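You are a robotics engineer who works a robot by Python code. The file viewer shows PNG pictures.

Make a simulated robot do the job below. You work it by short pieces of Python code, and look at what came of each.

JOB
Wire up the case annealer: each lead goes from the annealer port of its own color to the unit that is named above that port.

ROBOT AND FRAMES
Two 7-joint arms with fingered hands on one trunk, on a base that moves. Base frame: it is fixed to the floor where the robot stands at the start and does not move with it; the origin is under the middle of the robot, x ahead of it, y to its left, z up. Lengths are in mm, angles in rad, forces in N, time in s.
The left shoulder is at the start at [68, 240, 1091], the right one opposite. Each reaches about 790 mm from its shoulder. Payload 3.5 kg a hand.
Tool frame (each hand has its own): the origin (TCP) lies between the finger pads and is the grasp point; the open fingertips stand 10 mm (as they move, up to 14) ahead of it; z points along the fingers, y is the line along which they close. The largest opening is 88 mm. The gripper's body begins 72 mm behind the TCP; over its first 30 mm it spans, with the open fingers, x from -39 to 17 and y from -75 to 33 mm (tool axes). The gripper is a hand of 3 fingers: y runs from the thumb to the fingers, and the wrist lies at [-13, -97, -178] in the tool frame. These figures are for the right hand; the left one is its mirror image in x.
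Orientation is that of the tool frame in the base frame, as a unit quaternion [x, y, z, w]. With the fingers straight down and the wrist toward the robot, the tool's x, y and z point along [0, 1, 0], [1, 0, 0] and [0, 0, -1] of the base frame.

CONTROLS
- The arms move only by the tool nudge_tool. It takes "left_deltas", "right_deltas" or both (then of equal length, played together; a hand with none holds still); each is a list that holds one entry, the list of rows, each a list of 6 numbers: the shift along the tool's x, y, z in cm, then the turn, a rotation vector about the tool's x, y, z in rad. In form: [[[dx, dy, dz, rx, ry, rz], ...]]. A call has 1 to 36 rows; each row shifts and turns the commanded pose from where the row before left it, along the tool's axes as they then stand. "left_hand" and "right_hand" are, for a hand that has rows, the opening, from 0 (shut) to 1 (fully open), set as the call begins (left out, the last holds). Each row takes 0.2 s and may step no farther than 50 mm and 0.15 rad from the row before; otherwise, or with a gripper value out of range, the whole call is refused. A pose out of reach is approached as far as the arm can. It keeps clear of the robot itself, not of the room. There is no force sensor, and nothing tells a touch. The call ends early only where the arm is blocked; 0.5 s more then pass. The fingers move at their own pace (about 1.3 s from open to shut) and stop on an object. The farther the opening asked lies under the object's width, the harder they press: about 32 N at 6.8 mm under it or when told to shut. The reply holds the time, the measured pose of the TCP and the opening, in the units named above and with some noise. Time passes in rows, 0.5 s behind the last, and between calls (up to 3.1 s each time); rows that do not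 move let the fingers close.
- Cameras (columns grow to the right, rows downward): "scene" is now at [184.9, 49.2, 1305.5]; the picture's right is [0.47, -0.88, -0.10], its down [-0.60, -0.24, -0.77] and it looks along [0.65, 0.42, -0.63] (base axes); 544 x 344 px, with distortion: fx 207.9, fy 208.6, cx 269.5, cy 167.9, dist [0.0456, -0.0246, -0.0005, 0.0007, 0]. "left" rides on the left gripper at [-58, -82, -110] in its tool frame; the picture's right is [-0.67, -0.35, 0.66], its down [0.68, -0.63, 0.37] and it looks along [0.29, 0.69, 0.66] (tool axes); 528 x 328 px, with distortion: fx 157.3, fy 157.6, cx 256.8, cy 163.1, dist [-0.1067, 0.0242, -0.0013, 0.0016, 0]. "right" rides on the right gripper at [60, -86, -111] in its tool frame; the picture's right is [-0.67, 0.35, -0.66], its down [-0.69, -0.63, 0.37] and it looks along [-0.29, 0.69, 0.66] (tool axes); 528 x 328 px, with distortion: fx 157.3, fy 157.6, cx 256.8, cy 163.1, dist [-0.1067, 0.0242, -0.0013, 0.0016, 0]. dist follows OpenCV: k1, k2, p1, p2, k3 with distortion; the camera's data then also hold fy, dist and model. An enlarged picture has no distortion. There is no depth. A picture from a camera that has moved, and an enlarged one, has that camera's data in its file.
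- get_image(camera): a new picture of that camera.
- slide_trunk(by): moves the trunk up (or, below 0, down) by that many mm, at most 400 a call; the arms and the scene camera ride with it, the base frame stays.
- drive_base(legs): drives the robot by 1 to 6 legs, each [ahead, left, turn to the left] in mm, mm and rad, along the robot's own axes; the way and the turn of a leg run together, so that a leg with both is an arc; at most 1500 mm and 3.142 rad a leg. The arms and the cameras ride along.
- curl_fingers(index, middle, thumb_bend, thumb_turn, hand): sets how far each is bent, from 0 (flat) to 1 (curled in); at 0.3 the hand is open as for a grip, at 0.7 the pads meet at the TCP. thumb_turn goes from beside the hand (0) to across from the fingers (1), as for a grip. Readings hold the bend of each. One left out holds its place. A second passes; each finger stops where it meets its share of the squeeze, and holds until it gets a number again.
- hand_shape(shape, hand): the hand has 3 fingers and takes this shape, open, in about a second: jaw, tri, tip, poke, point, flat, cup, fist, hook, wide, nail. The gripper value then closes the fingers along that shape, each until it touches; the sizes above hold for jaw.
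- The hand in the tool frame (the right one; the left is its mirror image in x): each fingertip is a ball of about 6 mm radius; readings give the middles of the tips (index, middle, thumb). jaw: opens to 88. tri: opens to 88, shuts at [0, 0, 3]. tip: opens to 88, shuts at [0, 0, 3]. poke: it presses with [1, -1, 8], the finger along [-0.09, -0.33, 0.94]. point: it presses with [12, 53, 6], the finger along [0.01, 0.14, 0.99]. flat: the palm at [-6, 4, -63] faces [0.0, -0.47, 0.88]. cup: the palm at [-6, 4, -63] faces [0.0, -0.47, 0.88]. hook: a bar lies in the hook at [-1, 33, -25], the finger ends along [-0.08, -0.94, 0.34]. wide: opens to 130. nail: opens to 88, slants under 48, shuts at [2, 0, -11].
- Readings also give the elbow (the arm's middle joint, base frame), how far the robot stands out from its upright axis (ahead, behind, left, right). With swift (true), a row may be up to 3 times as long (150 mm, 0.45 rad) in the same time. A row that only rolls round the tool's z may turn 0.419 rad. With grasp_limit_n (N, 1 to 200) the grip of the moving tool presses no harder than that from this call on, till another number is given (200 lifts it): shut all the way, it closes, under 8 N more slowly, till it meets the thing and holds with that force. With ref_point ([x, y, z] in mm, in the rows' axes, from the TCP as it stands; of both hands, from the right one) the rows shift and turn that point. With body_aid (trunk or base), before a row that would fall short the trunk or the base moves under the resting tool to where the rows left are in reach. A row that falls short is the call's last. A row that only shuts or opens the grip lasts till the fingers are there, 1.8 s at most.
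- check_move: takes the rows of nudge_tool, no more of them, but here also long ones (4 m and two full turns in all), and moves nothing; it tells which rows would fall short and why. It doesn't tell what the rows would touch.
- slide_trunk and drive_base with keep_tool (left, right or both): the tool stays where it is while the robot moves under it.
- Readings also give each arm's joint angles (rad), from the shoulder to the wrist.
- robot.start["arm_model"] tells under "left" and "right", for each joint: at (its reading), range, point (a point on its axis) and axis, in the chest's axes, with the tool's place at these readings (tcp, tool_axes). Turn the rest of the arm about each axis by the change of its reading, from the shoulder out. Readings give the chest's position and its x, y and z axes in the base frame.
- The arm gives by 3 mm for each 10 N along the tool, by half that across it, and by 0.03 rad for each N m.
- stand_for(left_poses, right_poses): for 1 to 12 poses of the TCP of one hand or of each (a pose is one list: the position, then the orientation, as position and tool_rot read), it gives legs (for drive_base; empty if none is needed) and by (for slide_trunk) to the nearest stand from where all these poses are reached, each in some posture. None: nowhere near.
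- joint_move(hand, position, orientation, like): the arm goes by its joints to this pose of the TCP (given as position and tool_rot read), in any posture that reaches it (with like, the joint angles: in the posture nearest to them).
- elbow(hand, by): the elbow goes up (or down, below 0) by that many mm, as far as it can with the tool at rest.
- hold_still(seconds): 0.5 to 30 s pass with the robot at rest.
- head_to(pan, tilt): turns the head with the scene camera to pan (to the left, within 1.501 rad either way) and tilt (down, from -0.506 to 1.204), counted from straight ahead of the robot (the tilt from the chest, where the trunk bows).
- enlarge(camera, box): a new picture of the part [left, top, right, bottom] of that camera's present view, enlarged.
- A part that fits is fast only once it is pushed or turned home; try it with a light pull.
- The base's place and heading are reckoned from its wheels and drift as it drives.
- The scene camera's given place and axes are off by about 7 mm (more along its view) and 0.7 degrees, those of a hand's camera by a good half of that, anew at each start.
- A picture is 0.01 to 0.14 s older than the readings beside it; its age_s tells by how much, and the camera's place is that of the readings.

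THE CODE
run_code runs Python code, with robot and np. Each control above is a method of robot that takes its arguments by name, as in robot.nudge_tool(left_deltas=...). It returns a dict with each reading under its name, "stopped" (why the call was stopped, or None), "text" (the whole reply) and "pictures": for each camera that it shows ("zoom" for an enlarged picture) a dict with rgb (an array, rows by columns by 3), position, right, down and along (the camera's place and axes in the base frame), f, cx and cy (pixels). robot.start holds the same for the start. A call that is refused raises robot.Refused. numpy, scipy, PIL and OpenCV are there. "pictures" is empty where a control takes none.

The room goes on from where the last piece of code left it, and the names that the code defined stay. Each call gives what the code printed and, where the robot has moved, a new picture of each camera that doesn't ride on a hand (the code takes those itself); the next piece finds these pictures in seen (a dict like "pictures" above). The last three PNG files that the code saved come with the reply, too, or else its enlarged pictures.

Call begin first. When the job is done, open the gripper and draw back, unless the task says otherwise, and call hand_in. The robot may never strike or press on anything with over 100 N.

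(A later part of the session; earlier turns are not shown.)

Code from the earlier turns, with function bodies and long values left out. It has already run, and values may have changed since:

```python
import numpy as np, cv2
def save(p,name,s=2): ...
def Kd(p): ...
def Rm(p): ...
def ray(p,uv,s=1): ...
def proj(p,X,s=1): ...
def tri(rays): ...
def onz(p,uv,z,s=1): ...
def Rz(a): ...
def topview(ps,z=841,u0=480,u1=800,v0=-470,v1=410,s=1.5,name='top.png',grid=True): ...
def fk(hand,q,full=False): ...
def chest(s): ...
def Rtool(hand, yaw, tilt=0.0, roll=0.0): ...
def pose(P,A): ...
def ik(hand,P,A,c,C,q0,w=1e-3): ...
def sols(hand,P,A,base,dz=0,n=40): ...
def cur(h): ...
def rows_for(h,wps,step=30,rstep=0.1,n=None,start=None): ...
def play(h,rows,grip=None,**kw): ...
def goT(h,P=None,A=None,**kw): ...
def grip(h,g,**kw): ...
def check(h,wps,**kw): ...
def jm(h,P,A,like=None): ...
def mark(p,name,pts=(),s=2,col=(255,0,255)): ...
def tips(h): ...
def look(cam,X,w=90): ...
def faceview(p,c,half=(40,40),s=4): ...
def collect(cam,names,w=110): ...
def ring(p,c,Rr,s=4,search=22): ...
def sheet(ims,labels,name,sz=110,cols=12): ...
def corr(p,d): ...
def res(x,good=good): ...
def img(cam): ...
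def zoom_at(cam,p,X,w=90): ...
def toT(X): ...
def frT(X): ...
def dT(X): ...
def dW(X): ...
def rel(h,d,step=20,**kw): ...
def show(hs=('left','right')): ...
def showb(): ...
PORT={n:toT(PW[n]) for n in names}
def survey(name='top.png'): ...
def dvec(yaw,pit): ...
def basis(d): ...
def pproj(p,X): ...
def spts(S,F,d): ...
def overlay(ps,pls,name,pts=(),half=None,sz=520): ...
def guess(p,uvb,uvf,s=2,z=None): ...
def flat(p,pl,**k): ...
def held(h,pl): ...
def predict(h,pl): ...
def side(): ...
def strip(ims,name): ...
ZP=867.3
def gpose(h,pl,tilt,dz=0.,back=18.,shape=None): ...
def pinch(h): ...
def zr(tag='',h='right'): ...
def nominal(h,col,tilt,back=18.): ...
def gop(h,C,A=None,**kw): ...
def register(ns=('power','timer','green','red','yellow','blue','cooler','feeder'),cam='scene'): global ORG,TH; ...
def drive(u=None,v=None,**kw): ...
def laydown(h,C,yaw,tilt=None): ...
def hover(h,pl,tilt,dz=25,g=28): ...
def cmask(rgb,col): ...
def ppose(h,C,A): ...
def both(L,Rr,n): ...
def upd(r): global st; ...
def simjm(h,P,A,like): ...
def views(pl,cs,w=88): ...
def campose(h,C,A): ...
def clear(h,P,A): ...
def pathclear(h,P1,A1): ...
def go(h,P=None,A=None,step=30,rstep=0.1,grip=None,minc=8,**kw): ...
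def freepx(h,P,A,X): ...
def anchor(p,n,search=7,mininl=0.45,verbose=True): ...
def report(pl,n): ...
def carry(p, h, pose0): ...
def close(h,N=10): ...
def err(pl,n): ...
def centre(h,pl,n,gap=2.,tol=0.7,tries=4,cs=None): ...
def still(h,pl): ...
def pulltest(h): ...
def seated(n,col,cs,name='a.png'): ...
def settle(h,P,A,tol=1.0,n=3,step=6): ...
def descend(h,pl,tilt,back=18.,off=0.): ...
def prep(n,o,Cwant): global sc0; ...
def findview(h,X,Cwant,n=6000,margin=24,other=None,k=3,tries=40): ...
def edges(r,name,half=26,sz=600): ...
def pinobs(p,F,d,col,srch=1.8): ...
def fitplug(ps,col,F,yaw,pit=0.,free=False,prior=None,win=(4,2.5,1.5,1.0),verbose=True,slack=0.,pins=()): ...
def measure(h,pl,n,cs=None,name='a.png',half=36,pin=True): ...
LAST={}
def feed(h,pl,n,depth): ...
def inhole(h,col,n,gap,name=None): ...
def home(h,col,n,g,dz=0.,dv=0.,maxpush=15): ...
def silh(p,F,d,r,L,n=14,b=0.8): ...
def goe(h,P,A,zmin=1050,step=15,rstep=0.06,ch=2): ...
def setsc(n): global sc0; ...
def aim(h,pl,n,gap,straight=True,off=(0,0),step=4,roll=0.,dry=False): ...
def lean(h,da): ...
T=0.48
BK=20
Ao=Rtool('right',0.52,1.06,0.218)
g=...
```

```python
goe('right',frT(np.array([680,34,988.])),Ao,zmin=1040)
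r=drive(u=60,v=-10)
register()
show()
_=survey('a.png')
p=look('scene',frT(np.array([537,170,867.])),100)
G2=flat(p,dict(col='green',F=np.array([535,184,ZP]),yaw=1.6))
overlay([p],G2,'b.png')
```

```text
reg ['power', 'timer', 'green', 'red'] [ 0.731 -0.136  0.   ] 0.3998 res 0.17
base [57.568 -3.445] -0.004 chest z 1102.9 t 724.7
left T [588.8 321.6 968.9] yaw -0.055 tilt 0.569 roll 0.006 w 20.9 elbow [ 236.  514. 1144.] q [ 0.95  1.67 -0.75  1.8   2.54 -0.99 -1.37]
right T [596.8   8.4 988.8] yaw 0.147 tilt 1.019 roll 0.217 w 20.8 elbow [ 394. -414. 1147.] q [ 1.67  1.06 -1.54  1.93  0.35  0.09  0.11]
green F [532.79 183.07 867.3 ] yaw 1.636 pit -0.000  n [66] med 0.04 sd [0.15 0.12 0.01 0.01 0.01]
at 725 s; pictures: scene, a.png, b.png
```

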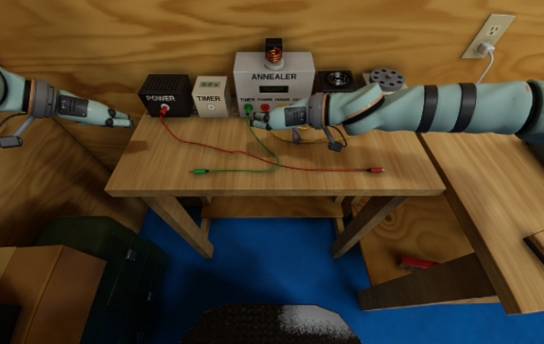

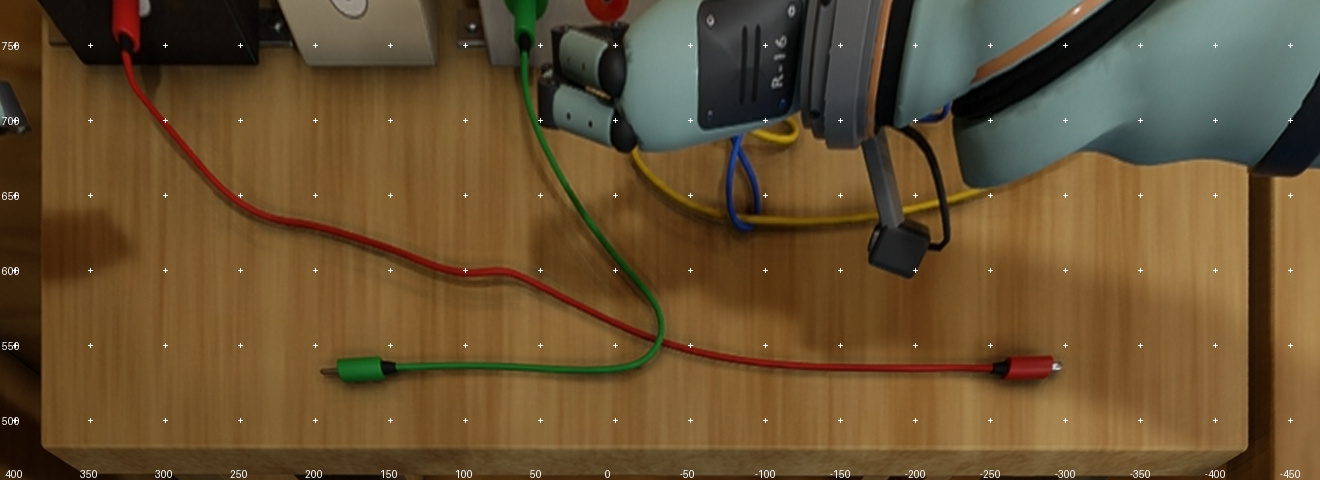

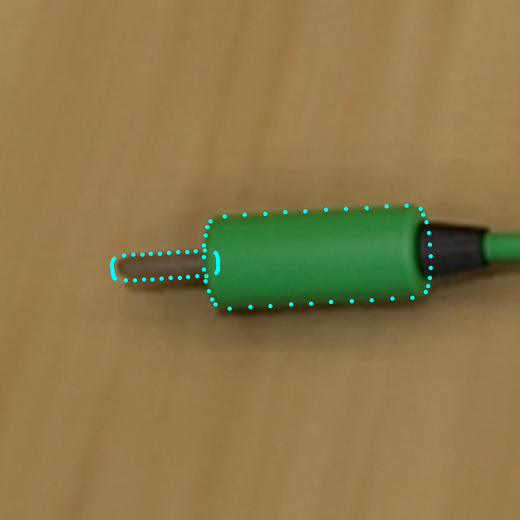

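```python
goe('right',frT(np.array([684,34,984.])),Ao,zmin=1040)
setsc('timer')
p=look('right',frT(PORT['timer']),88);q=anchor(p,'timer');LAST['right']=q['position']-p['position'];print(LAST['right'])
save(p,'a.png',1)
wpl=[ppose('left',np.array([560,230,950.]),Rtool('left',0.8,T,0)),gpose('left',G2,T,55,BK),gpose('left',G2,T,0,BK),gpose('left',G2,T,45,BK),
     ppose('left',np.array([590,175,920.]),Rtool('left',0.7,T,0)),ppose('left',np.array([670,164,903.]),Rtool('left',0,T,0)),ppose('left',np.array([722,164,900.]),Rtool('left',0,T,0))]
check('left',wpl,step=60,rstep=0.2)
show()
```

```text
anchor scene timer [ 0.  -0.1 -0. ] r 11.1 inl 1.00
 anchor right timer [ 0.  -2.   0.4] r 10.9 inl 1.00
[-0.923  0.076  0.062]
every row is in reach
left fingertips at the last pose, as now bent (base frame): [[608.0, 418.0, 899.0], [596.0, 433.0, 929.0], [595.0, 448.0, 899.0]]
left T [588.4 321.4 969.4] yaw -0.056 tilt 0.569 roll 0.002 w 20.9 elbow [ 236.  515. 1144.] q [ 0.95  1.67 -0.75  1.8   2.54 -0.98 -1.37]
right T [682.3  35.1 984.8] yaw 0.163 tilt 1.016 roll 0.215 w 20.8 elbow [ 429. -350. 1148.] q [ 1.78  0.83 -1.66  1.48  0.27  0.37  0.13]
at 728 s; pictures: scene, a.png
```

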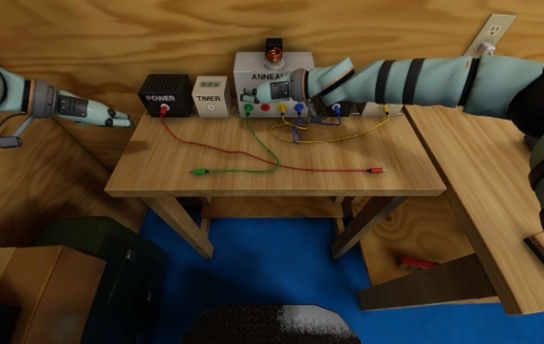

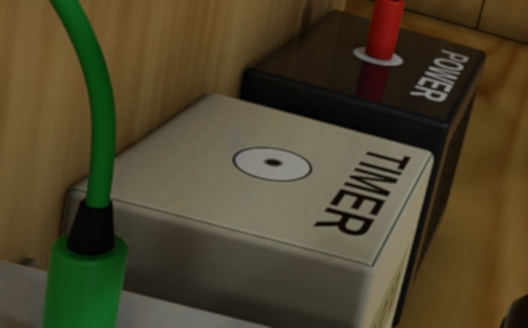

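```python
goe('left',*wpl[0],zmin=1030)
goe('left',*wpl[1],zmin=1030)
pl2,v=hover('left',G2,T,dz=28,g=22)
show()
print(G2['F'],pl2['F'],G2['yaw'],pl2['yaw'])
G2n=dict(pl2); G2n['F']=(G2['F']+pl2['F'])/2
check('left',wpl[2:],step=40,rstep=0.14)
```

```text
green F [532.44 183.24 867.3 ] yaw 1.638 pit 0.004  n [68] med 0.08 sd [0.14 0.2  0.01 0.01 0.01] 
left T [533.3 169.  887.3] yaw 1.636 tilt 0.483 roll 0.001 w 22.7 elbow [ 414.  373. 1105.] q [ 1.56  0.94 -1.41  2.19  1.72 -2.39  2.36]
left T [533.3 169.  887.3] yaw 1.636 tilt 0.483 roll 0.001 w 22.7 elbow [ 414.  373. 1105.] q [ 1.56  0.94 -1.41  2.19  1.72 -2.39  2.36]
right T [682.4  34.7 984.7] yaw 0.163 tilt 1.016 roll 0.215 w 20.8 elbow [ 431. -350. 1150.] q [ 1.78  0.83 -1.66  1.48  0.28  0.36  0.13]
[532.792 183.072 867.3  ] [532.441 183.242 867.3  ] 1.6356024885120908 1.6381969591650258
every row is in reach
left fingertips at the last pose, as now bent (base frame): [[609.0, 418.0, 899.0], [596.0, 434.0, 929.0], [595.0, 450.0, 899.0]]
at 742 s; pictures: scene, 1768_zoom.png
```

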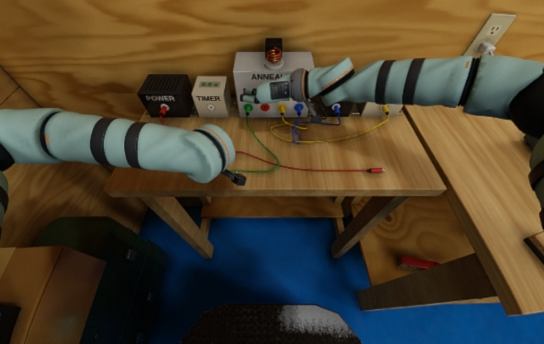

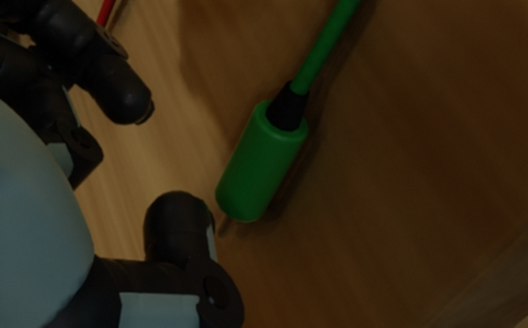

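```python
descend('left',G2n,T,BK)
close('left',10)
rel('left',[0,0,12],step=6)
zr('lift','left')
p=look('left',frT(pinch('left')),70); save(p,'a.png',1)
show()
```

```text
down [533.2 162.3 867.1] [-2.5, 17.1, -11.1] [-0.9, -18.1, -11.5] 22.7
  aim [534.  163.2 867.3]
shut [533.6 162.7 866.8] [-3.3, 8.6, -11.8] [-2.2, -11.5, -11.7] 10.3
t 747.2
lift [533.2 162.7 877.5] [-3.3, 8.6, -11.8] [-2.2, -11.5, -11.7] 8.2
left T [533.3 169.6 868.4] yaw 1.636 tilt 0.476 roll -0.002 w 8.2 elbow [ 414.  373. 1092.] q [ 1.51  0.92 -1.42  2.17  1.64 -2.36  2.34]
right T [681.8  33.6 985.6] yaw 0.163 tilt 1.016 roll 0.215 w 20.8 elbow [ 431. -350. 1150.] q [ 1.78  0.83 -1.66  1.48  0.28  0.36  0.13]
at 748 s; pictures: scene, a.png
```

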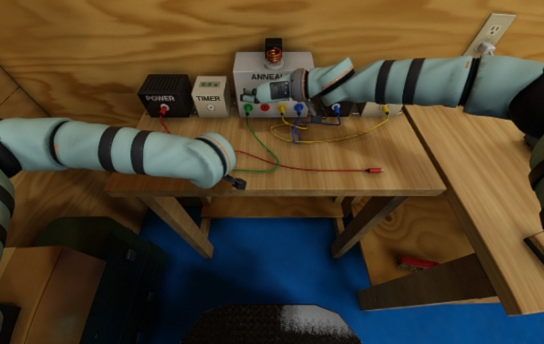

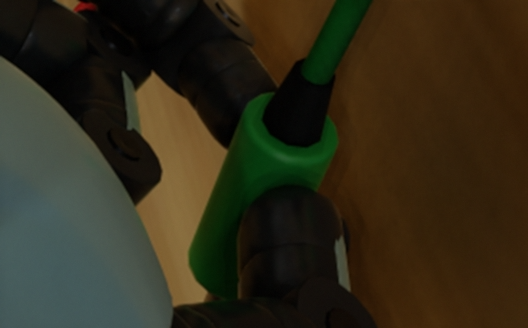

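```python
play('left',rows_for('left',wpl[3:6],22,0.12))
pl=nominal('left','green',T,BK)
aim('left',pl,'timer',9,step=8)
pl=measure('left',pl,'timer')
show()
```

```text
pin [(2, 'off 0.65 w 1.80 sc 0.23 ratio 3.5')]
green F [717.13 166.48 904.19] yaw 0.018 pit 0.100  n [42, 26, 34] med 0.08 sd [0.26 0.46 0.21 0.01 0.  ] off [ 0.7  0.2 -0.   0.2  0.   0. ]
  slack [1.0, 0.4, 0.15] vs predicted [-1.   0.2  1.8] 0.02 0.098
tip-port [-9.9   2.4   4.67] front-port [-23.83   2.15   3.27] yaw 0.018 pit 0.100
left T [705.5 165.  893.9] yaw -0.002 tilt 0.482 roll 0.000 w 7.4 elbow [ 385.  413. 1058.] q [ 1.26  1.   -0.95  1.42  2.   -1.03 -0.93]
right T [682.1  34.  985.3] yaw 0.159 tilt 1.015 roll 0.216 w 20.8 elbow [ 428. -348. 1149.] q [ 1.78  0.83 -1.66  1.48  0.28  0.36  0.13]
at 753 s; pictures: scene, a.png
```

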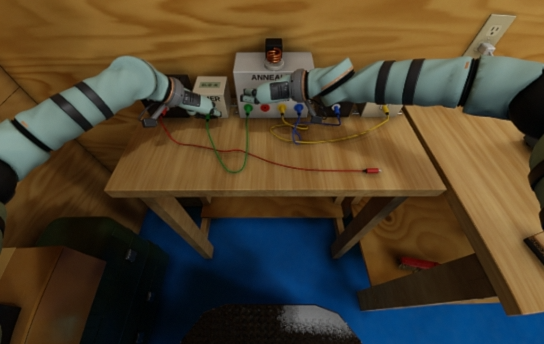

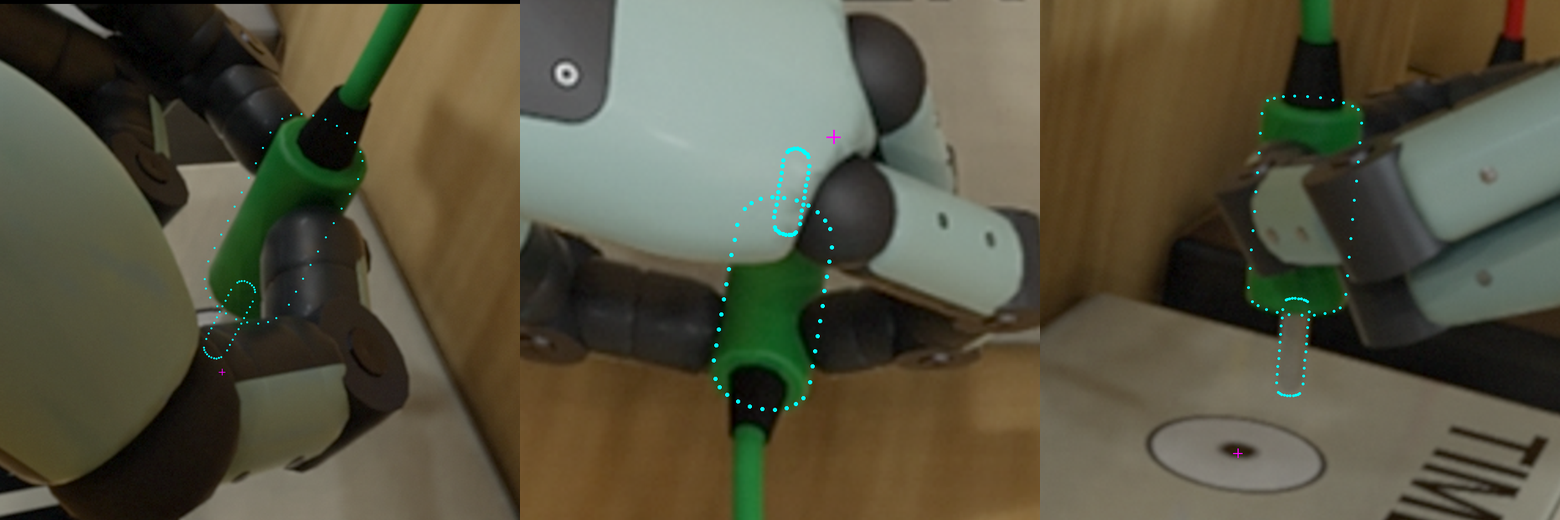

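```python
aim('left',pl,'timer',4)
pl=measure('left',pl,'timer')
show(); print(clear('left',*cur('left')))
```

```text
pin [(2, 'off 0.40 w 1.80 sc 0.25 ratio 3.9')]
green F [722.81 163.81 901.42] yaw -0.000 pit 0.005  n [44, 31, 35] med 0.07 sd [0.26 0.45 0.21 0.01 0.  ] off [-0.4  0.7 -0.1  0.1  0.  -0. ]
  slack [1.0, 0.4, 0.15] vs predicted [-0.3  0.2 -0.4] -0.003 0.007
tip-port [-4.15 -0.52  0.57] front-port [-18.15  -0.52   0.5 ] yaw -0.000 pit 0.005
left T [710.4 162.4 892.8] yaw -0.017 tilt 0.380 roll -0.002 w 7.4 elbow [ 398.  394. 1059.] q [ 1.32  0.94 -0.96  1.28  2.13 -1.17 -0.94]
right T [682.   33.9 985.4] yaw 0.159 tilt 1.015 roll 0.216 w 20.8 elbow [ 428. -348. 1149.] q [ 1.78  0.83 -1.66  1.48  0.28  0.36  0.13]
(33.1, 'knuck', 'timer')
at 754 s; pictures: scene, a.png
```

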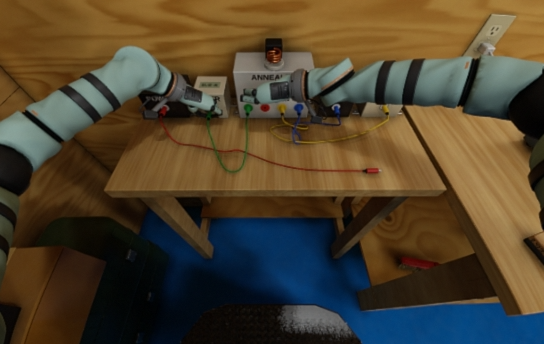

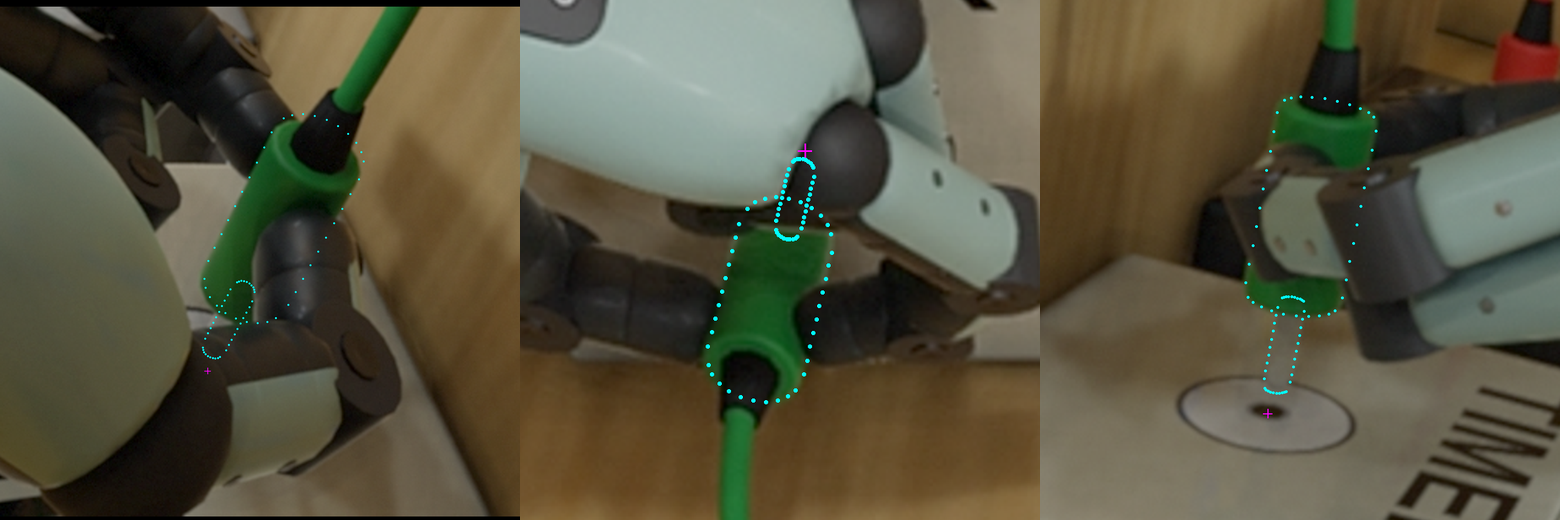

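```python
pl=feed('left',pl,'timer',8.5)
g=inhole('left','green','timer',6,'a.png')
show(); print(clear('left',*cur('left')))
```

```text
pin [(2, 'off 0.55 w 1.65 sc 0.27 ratio 3.6')]
green F [725.47 165.07 900.4 ] yaw 0.013 pit 0.015  n [42, 33, 35] med 0.10 sd [0.27 0.44 0.21 0.01 0.  ] off [-0.4  0.9 -0.   0.1  0.  -0. ]
  slack [1.0, 0.4, 0.15] vs predicted [1.4 0.1 0.6] 0.013 0.008
tip-port [-1.49  0.91 -0.3 ] front-port [-15.49   0.74  -0.52] yaw 0.013 pit 0.015
  pin [(2, 'off 0.20 w 1.65 sc 0.26 ratio 4.4')]
green F [724.67 164.44 900.51] yaw 0.004 pit 0.009  n [42, 33, 36] med 0.08 sd [0.26 0.44 0.21 0.01 0.  ] off [-0.6  0.9 -0.   0.2  0.  -0. ]
  slack [1.0, 0.4, 0.15] vs predicted [-1.  -0.   1.1] -0.009 -0.006
tip-port [-2.29  0.16 -0.29] front-port [-16.29   0.11  -0.41] yaw 0.004 pit 0.009
fed [711.4 161.7 900.9] [-2.9, 8.4, -10.6] [-2.2, -11.5, -11.7] 8.0
green F [730.76 163.57 900.69] yaw 0.013 pit -0.031  n [41, 43, 35] med 0.09 sd [0.28 0.43 0.29 0.01 0.01] off [ 0.   0.4 -0.1  0.4  0.   0. ]
  slack [1.0, 0.4, 0.15] vs predicted [ 0.4  0.9 -0.8] 0.009 -0.04
tip-port [ 3.8  -0.58 -0.66] front-port [-10.19  -0.76  -0.23] yaw 0.013 pit -0.031
t 756.8
  gap 10.08 yaw 0.019 pit -0.025 pinch [-29.5  -2.6   0. ] w 8.0
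left T [717.5 161.2 891.2] yaw -0.017 tilt 0.382 roll -0.002 w 8.0 elbow [ 403.  384. 1058.] q [ 1.33  0.91 -0.96  1.22  2.14 -1.18 -0.96]
right T [681.7  34.  985.5] yaw 0.159 tilt 1.015 roll 0.216 w 20.8 elbow [ 428. -348. 1149.] q [ 1.78  0.83 -1.66  1.48  0.28  0.36  0.13]
(25.9, 'knuck', 'timer')
at 757 s; pictures: scene, b.png, a.png
```

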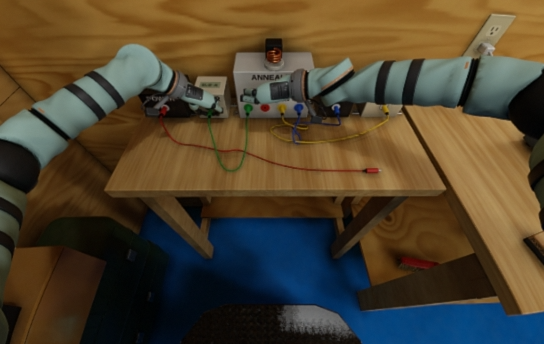

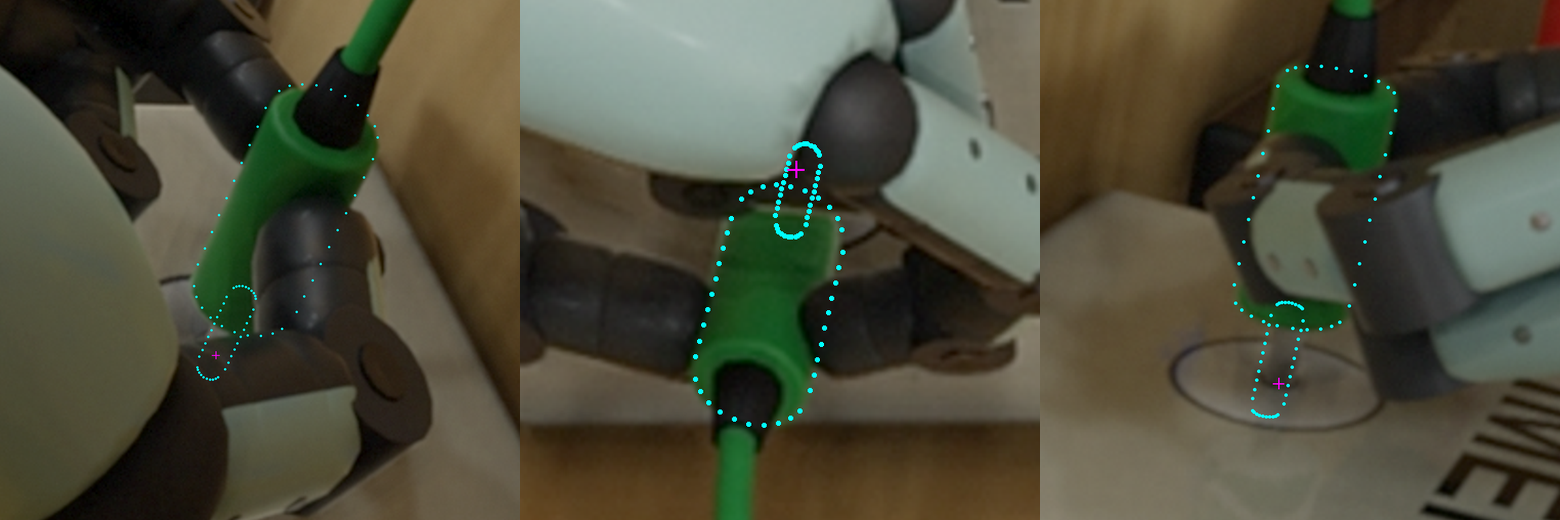

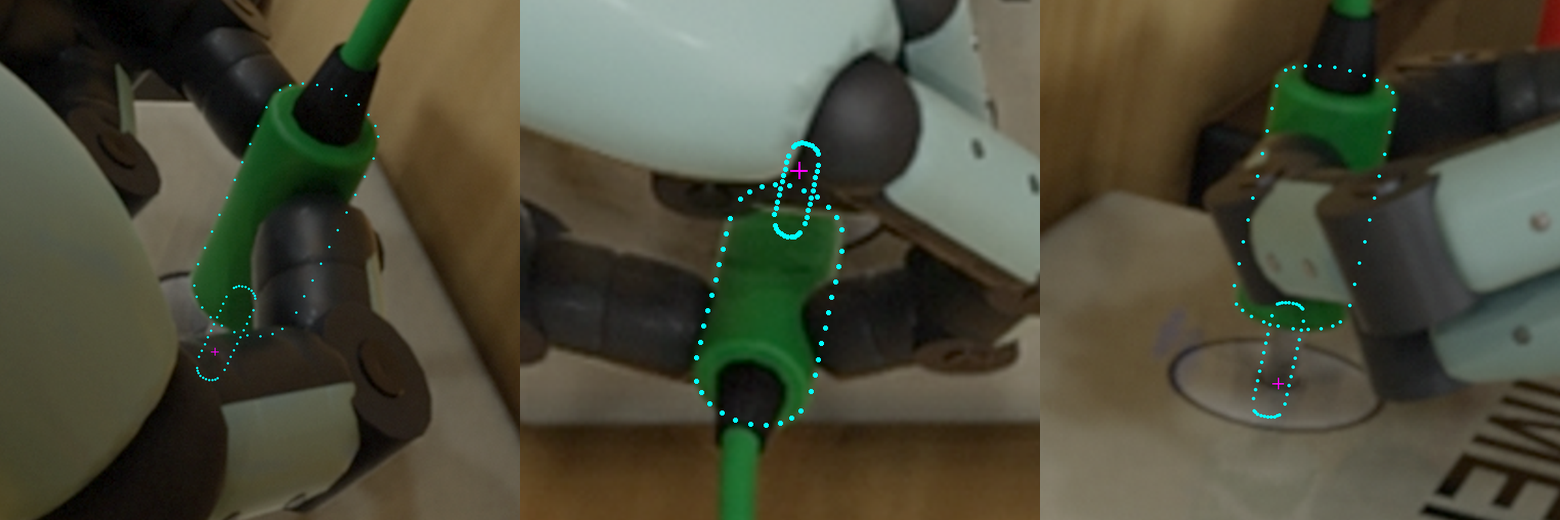

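```python
rel('left',[4.5,0.3,0.2],step=1.5,minc=2)
g=inhole('left','green','timer',6)
if g<7.5:
    lean('left',0.12)
g=inhole('left','green','timer',g,'a.png')
show()
```

```text
gap 6.19 yaw 0.003 pit -0.012 pinch [-24.6  -1.8   1.3] w 7.9
  gap 5.34 yaw 0.006 pit -0.012 pinch [-23.2  -2.5   1.4] w 7.9
left T [724.9 161.2 893.3] yaw -0.022 tilt 0.496 roll 0.000 w 7.9 elbow [ 394.  393. 1052.] q [ 1.29  0.93 -0.93  1.29  2.04 -1.07 -1.02]
right T [680.9  35.7 984.8] yaw 0.159 tilt 1.015 roll 0.216 w 20.8 elbow [ 428. -348. 1149.] q [ 1.78  0.83 -1.66  1.48  0.27  0.37  0.13]
at 759 s; pictures: scene, a.png
```

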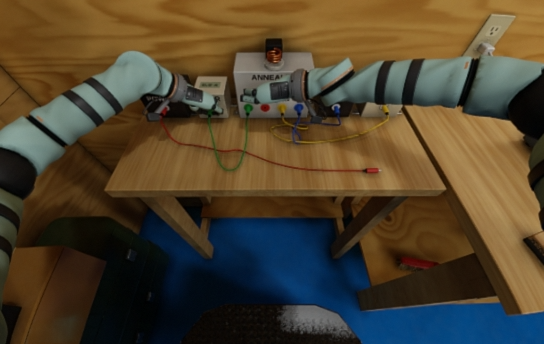

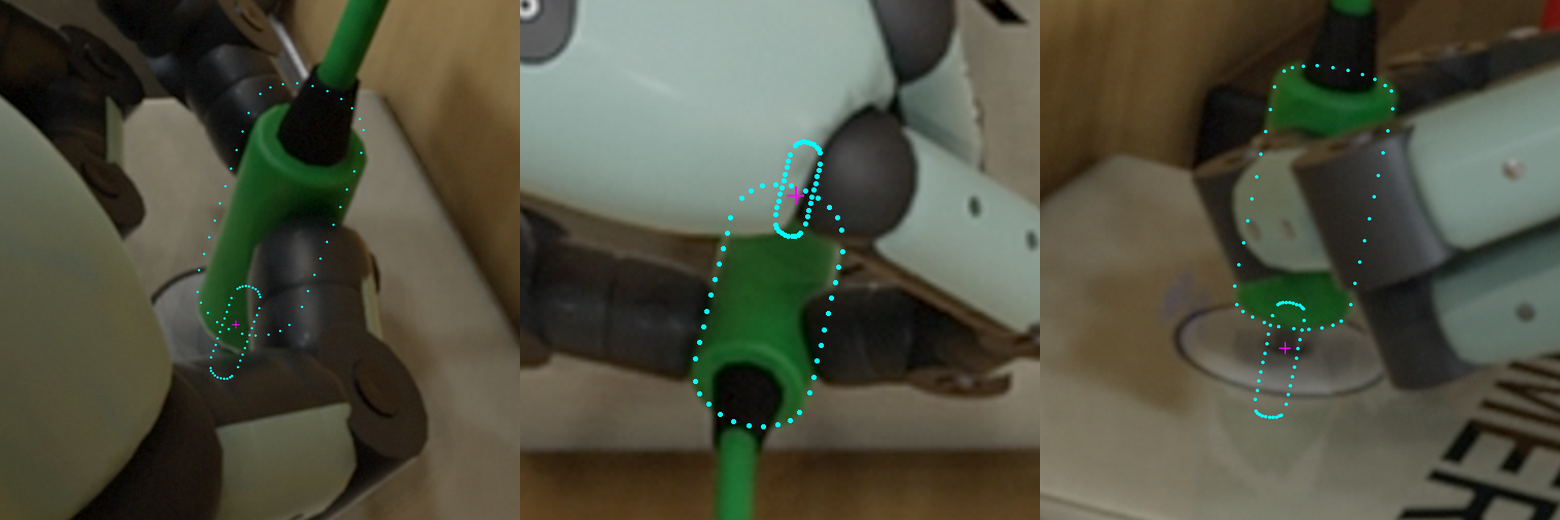

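```python
grip('left',0.,grasp_limit_n=30)
g=5.3
for d in (4,3,2,2):
    rel('left',[d,0,0],step=1.5,minc=1.5)
    g=inhole('left','green','timer',max(g-d*0.8,0.3),'a.png')
    if g<0.9: break
show()
```

```text
gap 3.82 yaw 0.054 pit -0.014 pinch [-21.   -2.4  -0.2] w 6.2
  gap 1.92 yaw 0.052 pit -0.022 pinch [-17.2  -2.6   0.3] w 6.2
  gap 1.64 yaw 0.059 pit -0.010 pinch [-16.9  -2.7   0.2] w 6.2
  gap 0.16 yaw 0.049 pit -0.008 pinch [-16.5  -1.6  -0. ] w 6.3
left T [731.5 162.1 891.9] yaw -0.026 tilt 0.493 roll 0.001 w 6.3 elbow [ 401.  384. 1052.] q [ 1.3   0.89 -0.92  1.22  2.05 -1.09 -1.05]
right T [679.9  33.9 985.9] yaw 0.159 tilt 1.018 roll 0.215 w 20.8 elbow [ 427. -350. 1152.] q [ 1.78  0.83 -1.66  1.48  0.27  0.37  0.13]
at 762 s; pictures: scene, a.png
```

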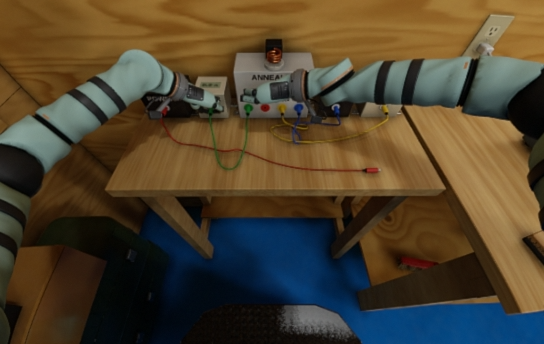

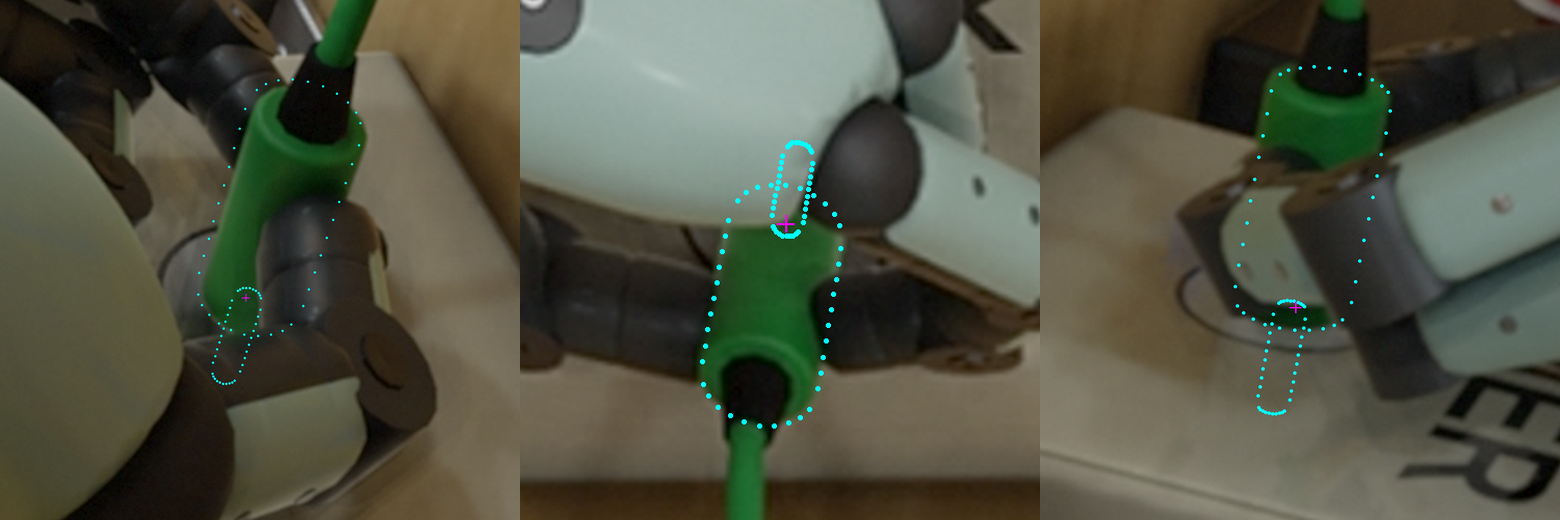

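```python
rel('left',[-4,0,0],step=1.5,minc=1.5)
pulltest('left')
rel('left',[-12,0,35],minc=1.5)
rel('left',[-45,50,40])
_=seated('timer','green',('scene','left','right'))
show()
```

```text
light [727.3 162.4 901.8] [-2.7, 7.8, -9.3] [-2.5, -14.2, -11.9] 7.6
pulled [722.3 163.  903.1] [-2.4, 8.8, -8.1] [-0.9, -12.5, -10.9] 7.1
open [721.8 163.2 903.5] [-2.4, 16.5, -10.1] [-2.2, -16.8, -10.7] 20.2
green F [741.21 164.43 900.91] yaw -0.021 pit 0.010  n [68, 67, 65] med 0.04 sd [0.15 0.13 0.13 0.   0.01] off [-0. -0.  0.  0.  0. -0.]
timer [0.15, 0.15, 0.15] gap -0.26
left T [668.1 211.5 967.8] yaw -0.021 tilt 0.495 roll 0.002 w 19.9 elbow [ 344.  457. 1093.] q [ 1.28  1.23 -0.87  1.6   2.18 -1.14 -0.89]
right T [681.1  34.4 984.2] yaw 0.161 tilt 1.017 roll 0.217 w 20.8 elbow [ 428. -350. 1151.] q [ 1.78  0.83 -1.66  1.49  0.28  0.36  0.13]
at 771 s; pictures: scene, a.png
```

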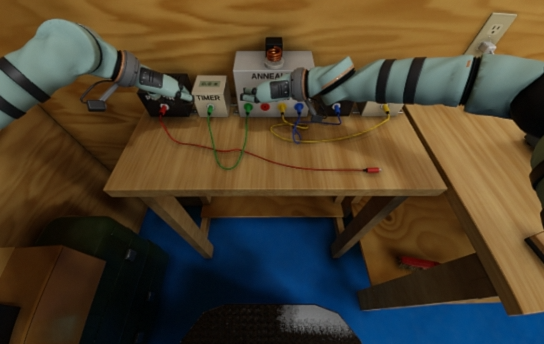

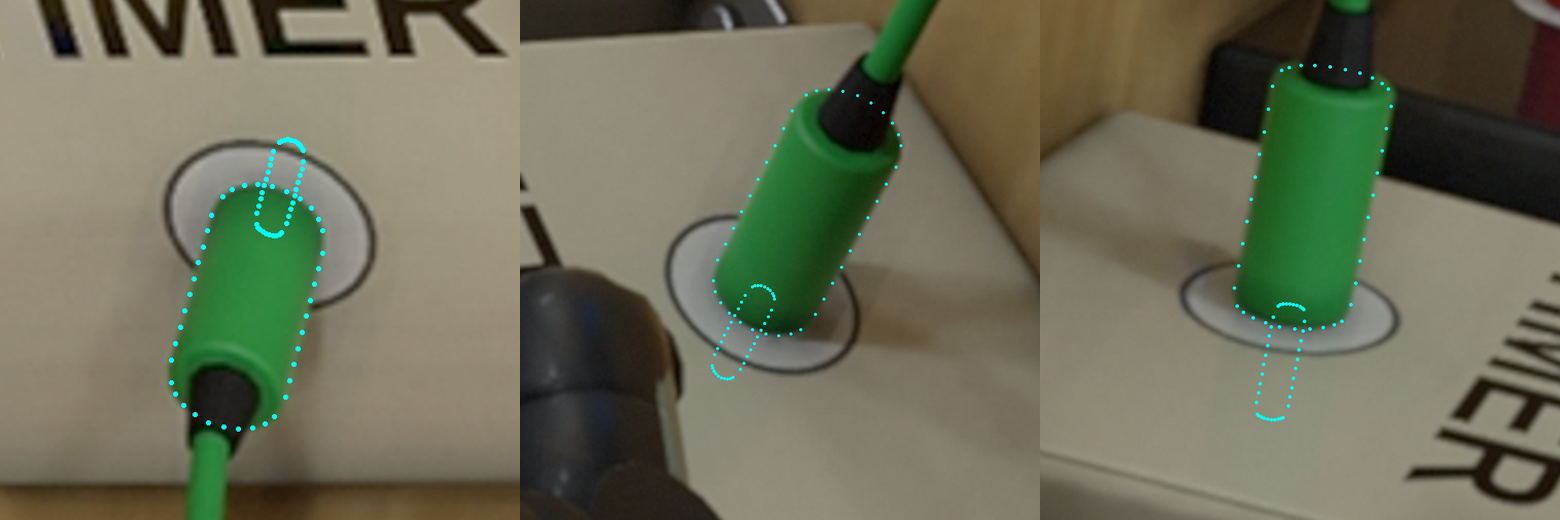

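```python
goe('right',frT(np.array([640,-60,990.])),Rtool('right',0.1,0.7,0.1),zmin=1040)
goe('right',*ppose('right',np.array([580,-200,970.]),Rtool('right',-0.6,T,0)),zmin=1040)
Alo=Rtool('left',-0.73,1.08,-0.62)
Plo=frT(np.array([679,124,1003.]))
print(clear('left',Plo,Alo)); check('left',[(Plo,Alo)])
show()
_=survey('a.png')
```

```text
(63.4, 'wrist', 'power')
every row is in reach
left fingertips at the last pose, as now bent (base frame): [[567.0, 372.0, 1015.0], [555.0, 406.0, 1022.0], [575.0, 398.0, 997.0]]
left T [668.3 211.  966.6] yaw -0.020 tilt 0.496 roll 0.001 w 19.9 elbow [ 349.  454. 1096.] q [ 1.28  1.23 -0.87  1.59  2.17 -1.14 -0.9 ]
right T [ 583.5 -204.4  957.5] yaw -0.602 tilt 0.478 roll 0.007 w 20.8 elbow [ 313. -437. 1278.] q [ 2.38  1.3  -2.31  2.19  1.01 -0.56  0.84]
at 781 s; pictures: scene, a.png
```

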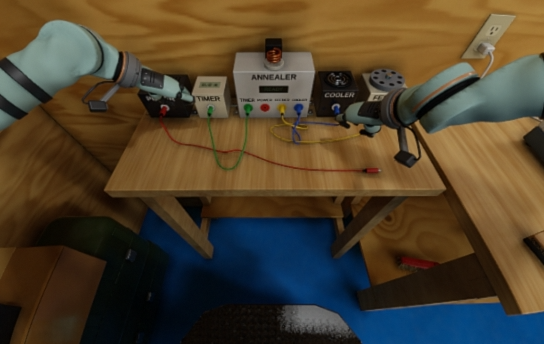

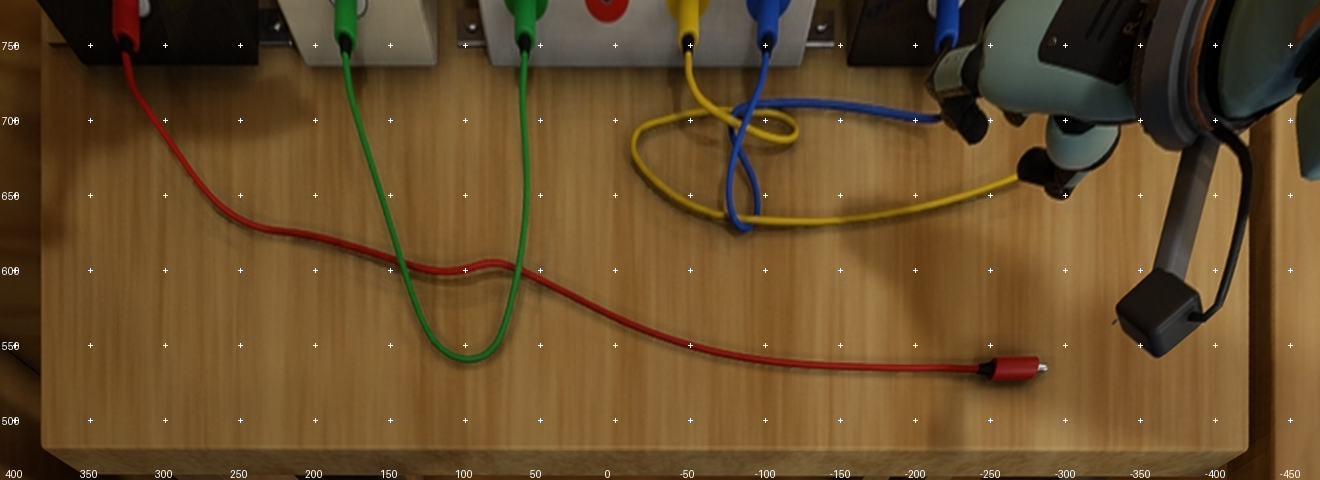

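```python
goe('left',Plo,Alo,zmin=1030)
setsc('red')
p=look('left',frT(PORT['red']),88);q=anchor(p,'red');LAST['left']=q['position']-p['position'];print(LAST['left'],toT(q['position']))
save(p,'a.png',2)
p=look('scene',frT(np.array([535,-270,867.])),100)
R2=flat(p,dict(col='red',F=np.array([535,-280,ZP]),yaw=-1.53))
upd(robot.elbow(hand='right',by=-100))
wpr=[gpose('right',R2,T,55,BK),gpose('right',R2,T,0,BK),gpose('right',R2,T,50,BK),
     ppose('right',np.array([565,-150,930.]),Rtool('right',-0.7,T,0)),ppose('right',np.array([600,0,925.]),Rtool('right',0,T,0)),ppose('right',np.array([670,4.5,905.]),Rtool('right',0,T,0)),ppose('right',np.array([722,4.5,900.]),Rtool('right',0,T,0))]
check('right',wpr,step=50,rstep=0.15)
show()
```

```text
elbow 1022 -> 1065
  elbow 1016 -> 1018
  elbow 988 -> 988
  elbow 980 -> 979
elbow stays low, stop
 anchor scene red [ 0.   0.  -0.1] r 14.0 inl 1.00
 anchor left red [ 0.  -1.2  0.7] r 13.8 inl 0.58
[ 0.237  0.448 -0.836] [630.956 266.765 949.365]
red F [ 534.48 -278.9   867.3 ] yaw -1.554 pit 0.001  n [65] med 0.05 sd [0.12 0.15 0.01 0.01 0.01] 
every row is in reach
right fingertips at the last pose, as now bent (base frame): [[660.0, 301.0, 899.0], [663.0, 281.0, 929.0], [673.0, 270.0, 900.0]]
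left T [ 683.6  124.9 1004.9] yaw 0.095 tilt 0.797 roll 0.622 w 19.9 elbow [377. 379. 978.] q [ 1.03  0.75 -0.36  1.16  2.86 -1.48 -1.7 ]
right T [ 584.4 -204.4  958.3] yaw -0.598 tilt 0.477 roll 0.001 w 20.8 elbow [ 317. -483. 1179.] q [ 1.7   1.43 -1.45  2.2   1.31 -0.97  0.56]
at 792 s; pictures: scene, a.png
```

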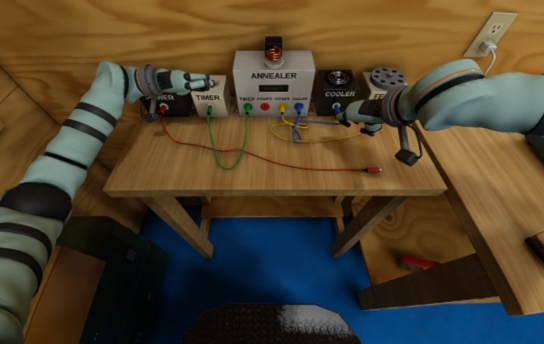

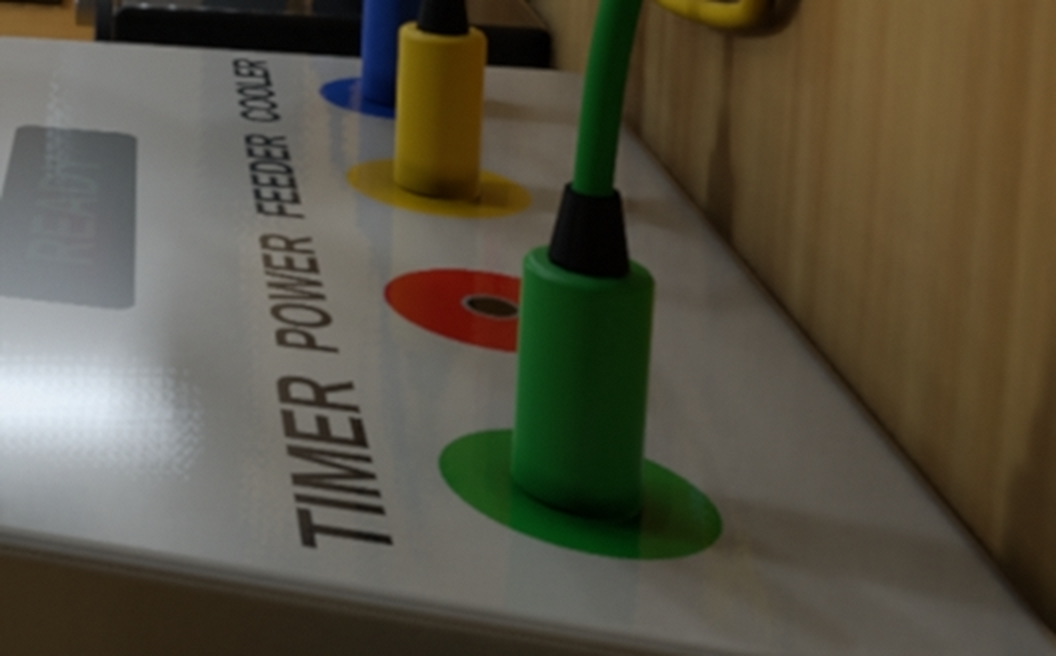

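```python
rel('left',[0,0,38])
p=look('left',frT(PORT['red']),88);q=anchor(p,'red');LAST['left']=q['position']-p['position'];print(LAST['left'],toT(q['position']))
save(p,'a.png',1)
goe('right',*wpr[0],zmin=1040)
pl2,v=hover('right',R2,T,dz=28,g=22)
show()
print(R2['F'],pl2['F'],R2['yaw'],pl2['yaw'])
R2n=dict(pl2); R2n['F']=(R2['F']+pl2['F'])/2
check('right',wpr[1:],step=40,rstep=0.14)
p=look('right',frT(R2n['F']),70); save(p,'b.png',1)
```

```text
anchor left red [0.  0.6 2.1] r 13.8 inl 0.82
[-0.551  0.205 -1.766] [629.236 266.561 987.434]
red F [ 535.7  -282.65  867.3 ] yaw -1.548 pit -0.003  n [62] med 0.10 sd [0.13 0.26 0.01 0.01 0.01] 
right T [ 536.3 -264.8  885.8] yaw -1.548 tilt 0.478 roll -0.003 w 20.8 elbow [ 360. -453. 1155.] q [ 1.65  1.24 -1.62  2.29  1.36 -1.88  1.95]
left T [ 683.4  123.1 1041.8] yaw 0.091 tilt 0.799 roll 0.618 w 19.9 elbow [386. 370. 982.] q [ 1.06  0.72 -0.25  1.19  2.76 -1.52 -1.56]
right T [ 536.3 -264.8  885.8] yaw -1.548 tilt 0.478 roll -0.003 w 20.8 elbow [ 360. -453. 1155.] q [ 1.65  1.24 -1.62  2.29  1.36 -1.88  1.95]
[ 534.476 -278.904  867.3  ] [ 535.696 -282.647  867.3  ] -1.5538642052222664 -1.5482197738822256
every row is in reach
right fingertips at the last pose, as now bent (base frame): [[658.0, 301.0, 901.0], [661.0, 280.0, 930.0], [671.0, 269.0, 901.0]]
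at 800 s; pictures: scene, a.png, b.png
```

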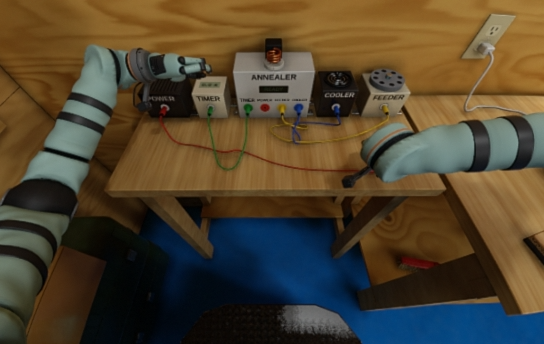

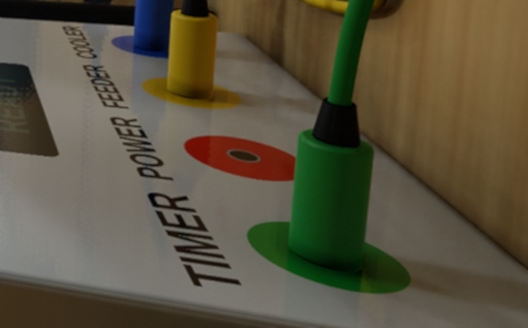

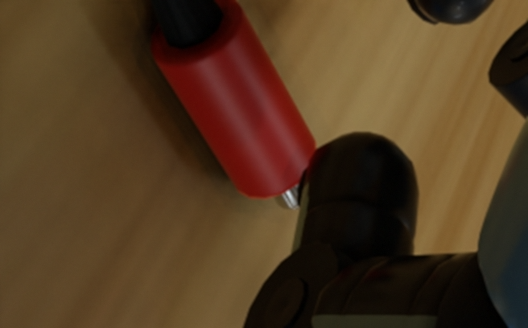

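```python
R2n['F']=0.25*R2['F']+0.75*pl2['F']
descend('right',R2n,T,BK)
close('right',10)
rel('right',[0,0,12],step=6)
zr('lift','right')
p=look('right',frT(pinch('right')),70); save(p,'a.png',1)
show()
```

```text
down [ 533.5 -261.6  867.6] [2.2, 17.3, -10.0] [2.2, -16.9, -10.9] 20.8
  aim [ 534.9 -261.7  867.3]
shut [ 533.6 -261.4  867.6] [3.4, 8.4, -10.4] [2.1, -13.2, -12.6] 8.0
t 805.5
lift [ 534.3 -262.1  880.1] [2.3, 7.7, -9.6] [2.1, -13.2, -12.6] 7.4
left T [ 683.6  123.1 1041.6] yaw 0.093 tilt 0.798 roll 0.621 w 19.9 elbow [386. 370. 982.] q [ 1.06  0.72 -0.25  1.19  2.76 -1.52 -1.56]
right T [ 534.9 -269.1  871. ] yaw -1.549 tilt 0.478 roll -0.003 w 7.4 elbow [ 361. -455. 1148.] q [ 1.61  1.23 -1.63  2.28  1.31 -1.88  1.96]
at 806 s; pictures: scene, a.png
```

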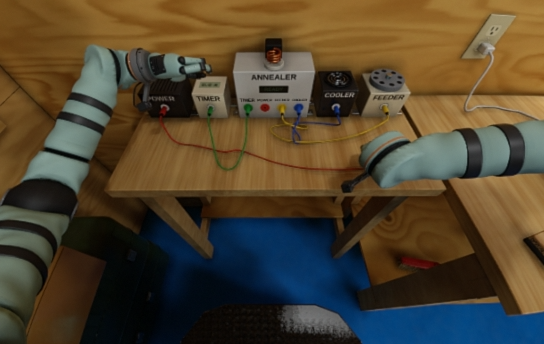

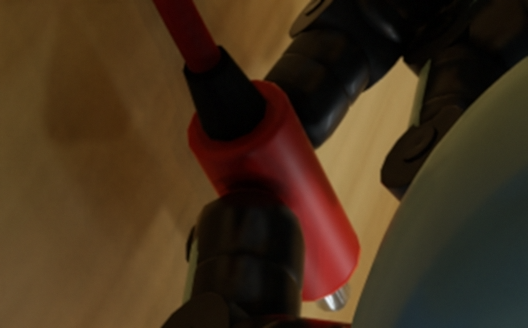

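```python
w3=[wpr[2],wpr[3],wpr[4],ppose('right',np.array([680,4.5,915.]),Rtool('right',0,T,0))]
play('right',rows_for('right',w3,22,0.12))
pl=nominal('right','red',T,BK)
aim('right',pl,'red',12,step=8)
pl=measure('right',pl,'red')
show()
p=look('scene',frT(PORT['red']-np.array([25,0,0])),85); save(p,'b.png',2)
```

```text
pin [(2, 'off -0.80 w 2.80 sc 0.59 ratio 2.4')]
red F [718.81   4.35 907.1 ] yaw -0.033 pit 0.154  n [46, 26, 30] med 0.06 sd [0.22 0.38 0.18 0.01 0.  ] off [-0.5  0.1 -0.   0.  -0.   0. ]
  slack [1.0, 0.4, 0.15] vs predicted [-1.6  0.2  1.2] -0.03 0.144
tip-port [-12.84  -0.49   8.08] front-port [-22.23  -0.18   6.62] yaw -0.033 pit 0.154
left T [ 683.3  123.9 1041.4] yaw 0.093 tilt 0.798 roll 0.621 w 19.9 elbow [383. 373. 978.] q [ 1.06  0.72 -0.24  1.2   2.76 -1.51 -1.55]
right T [707.7   6.7 897.9] yaw -0.004 tilt 0.491 roll 0.000 w 7.2 elbow [ 445. -305. 1105.] q [ 1.66  0.64 -1.41  1.27  1.86 -0.73 -0.61]
at 812 s; pictures: scene, a.png, b.png
```

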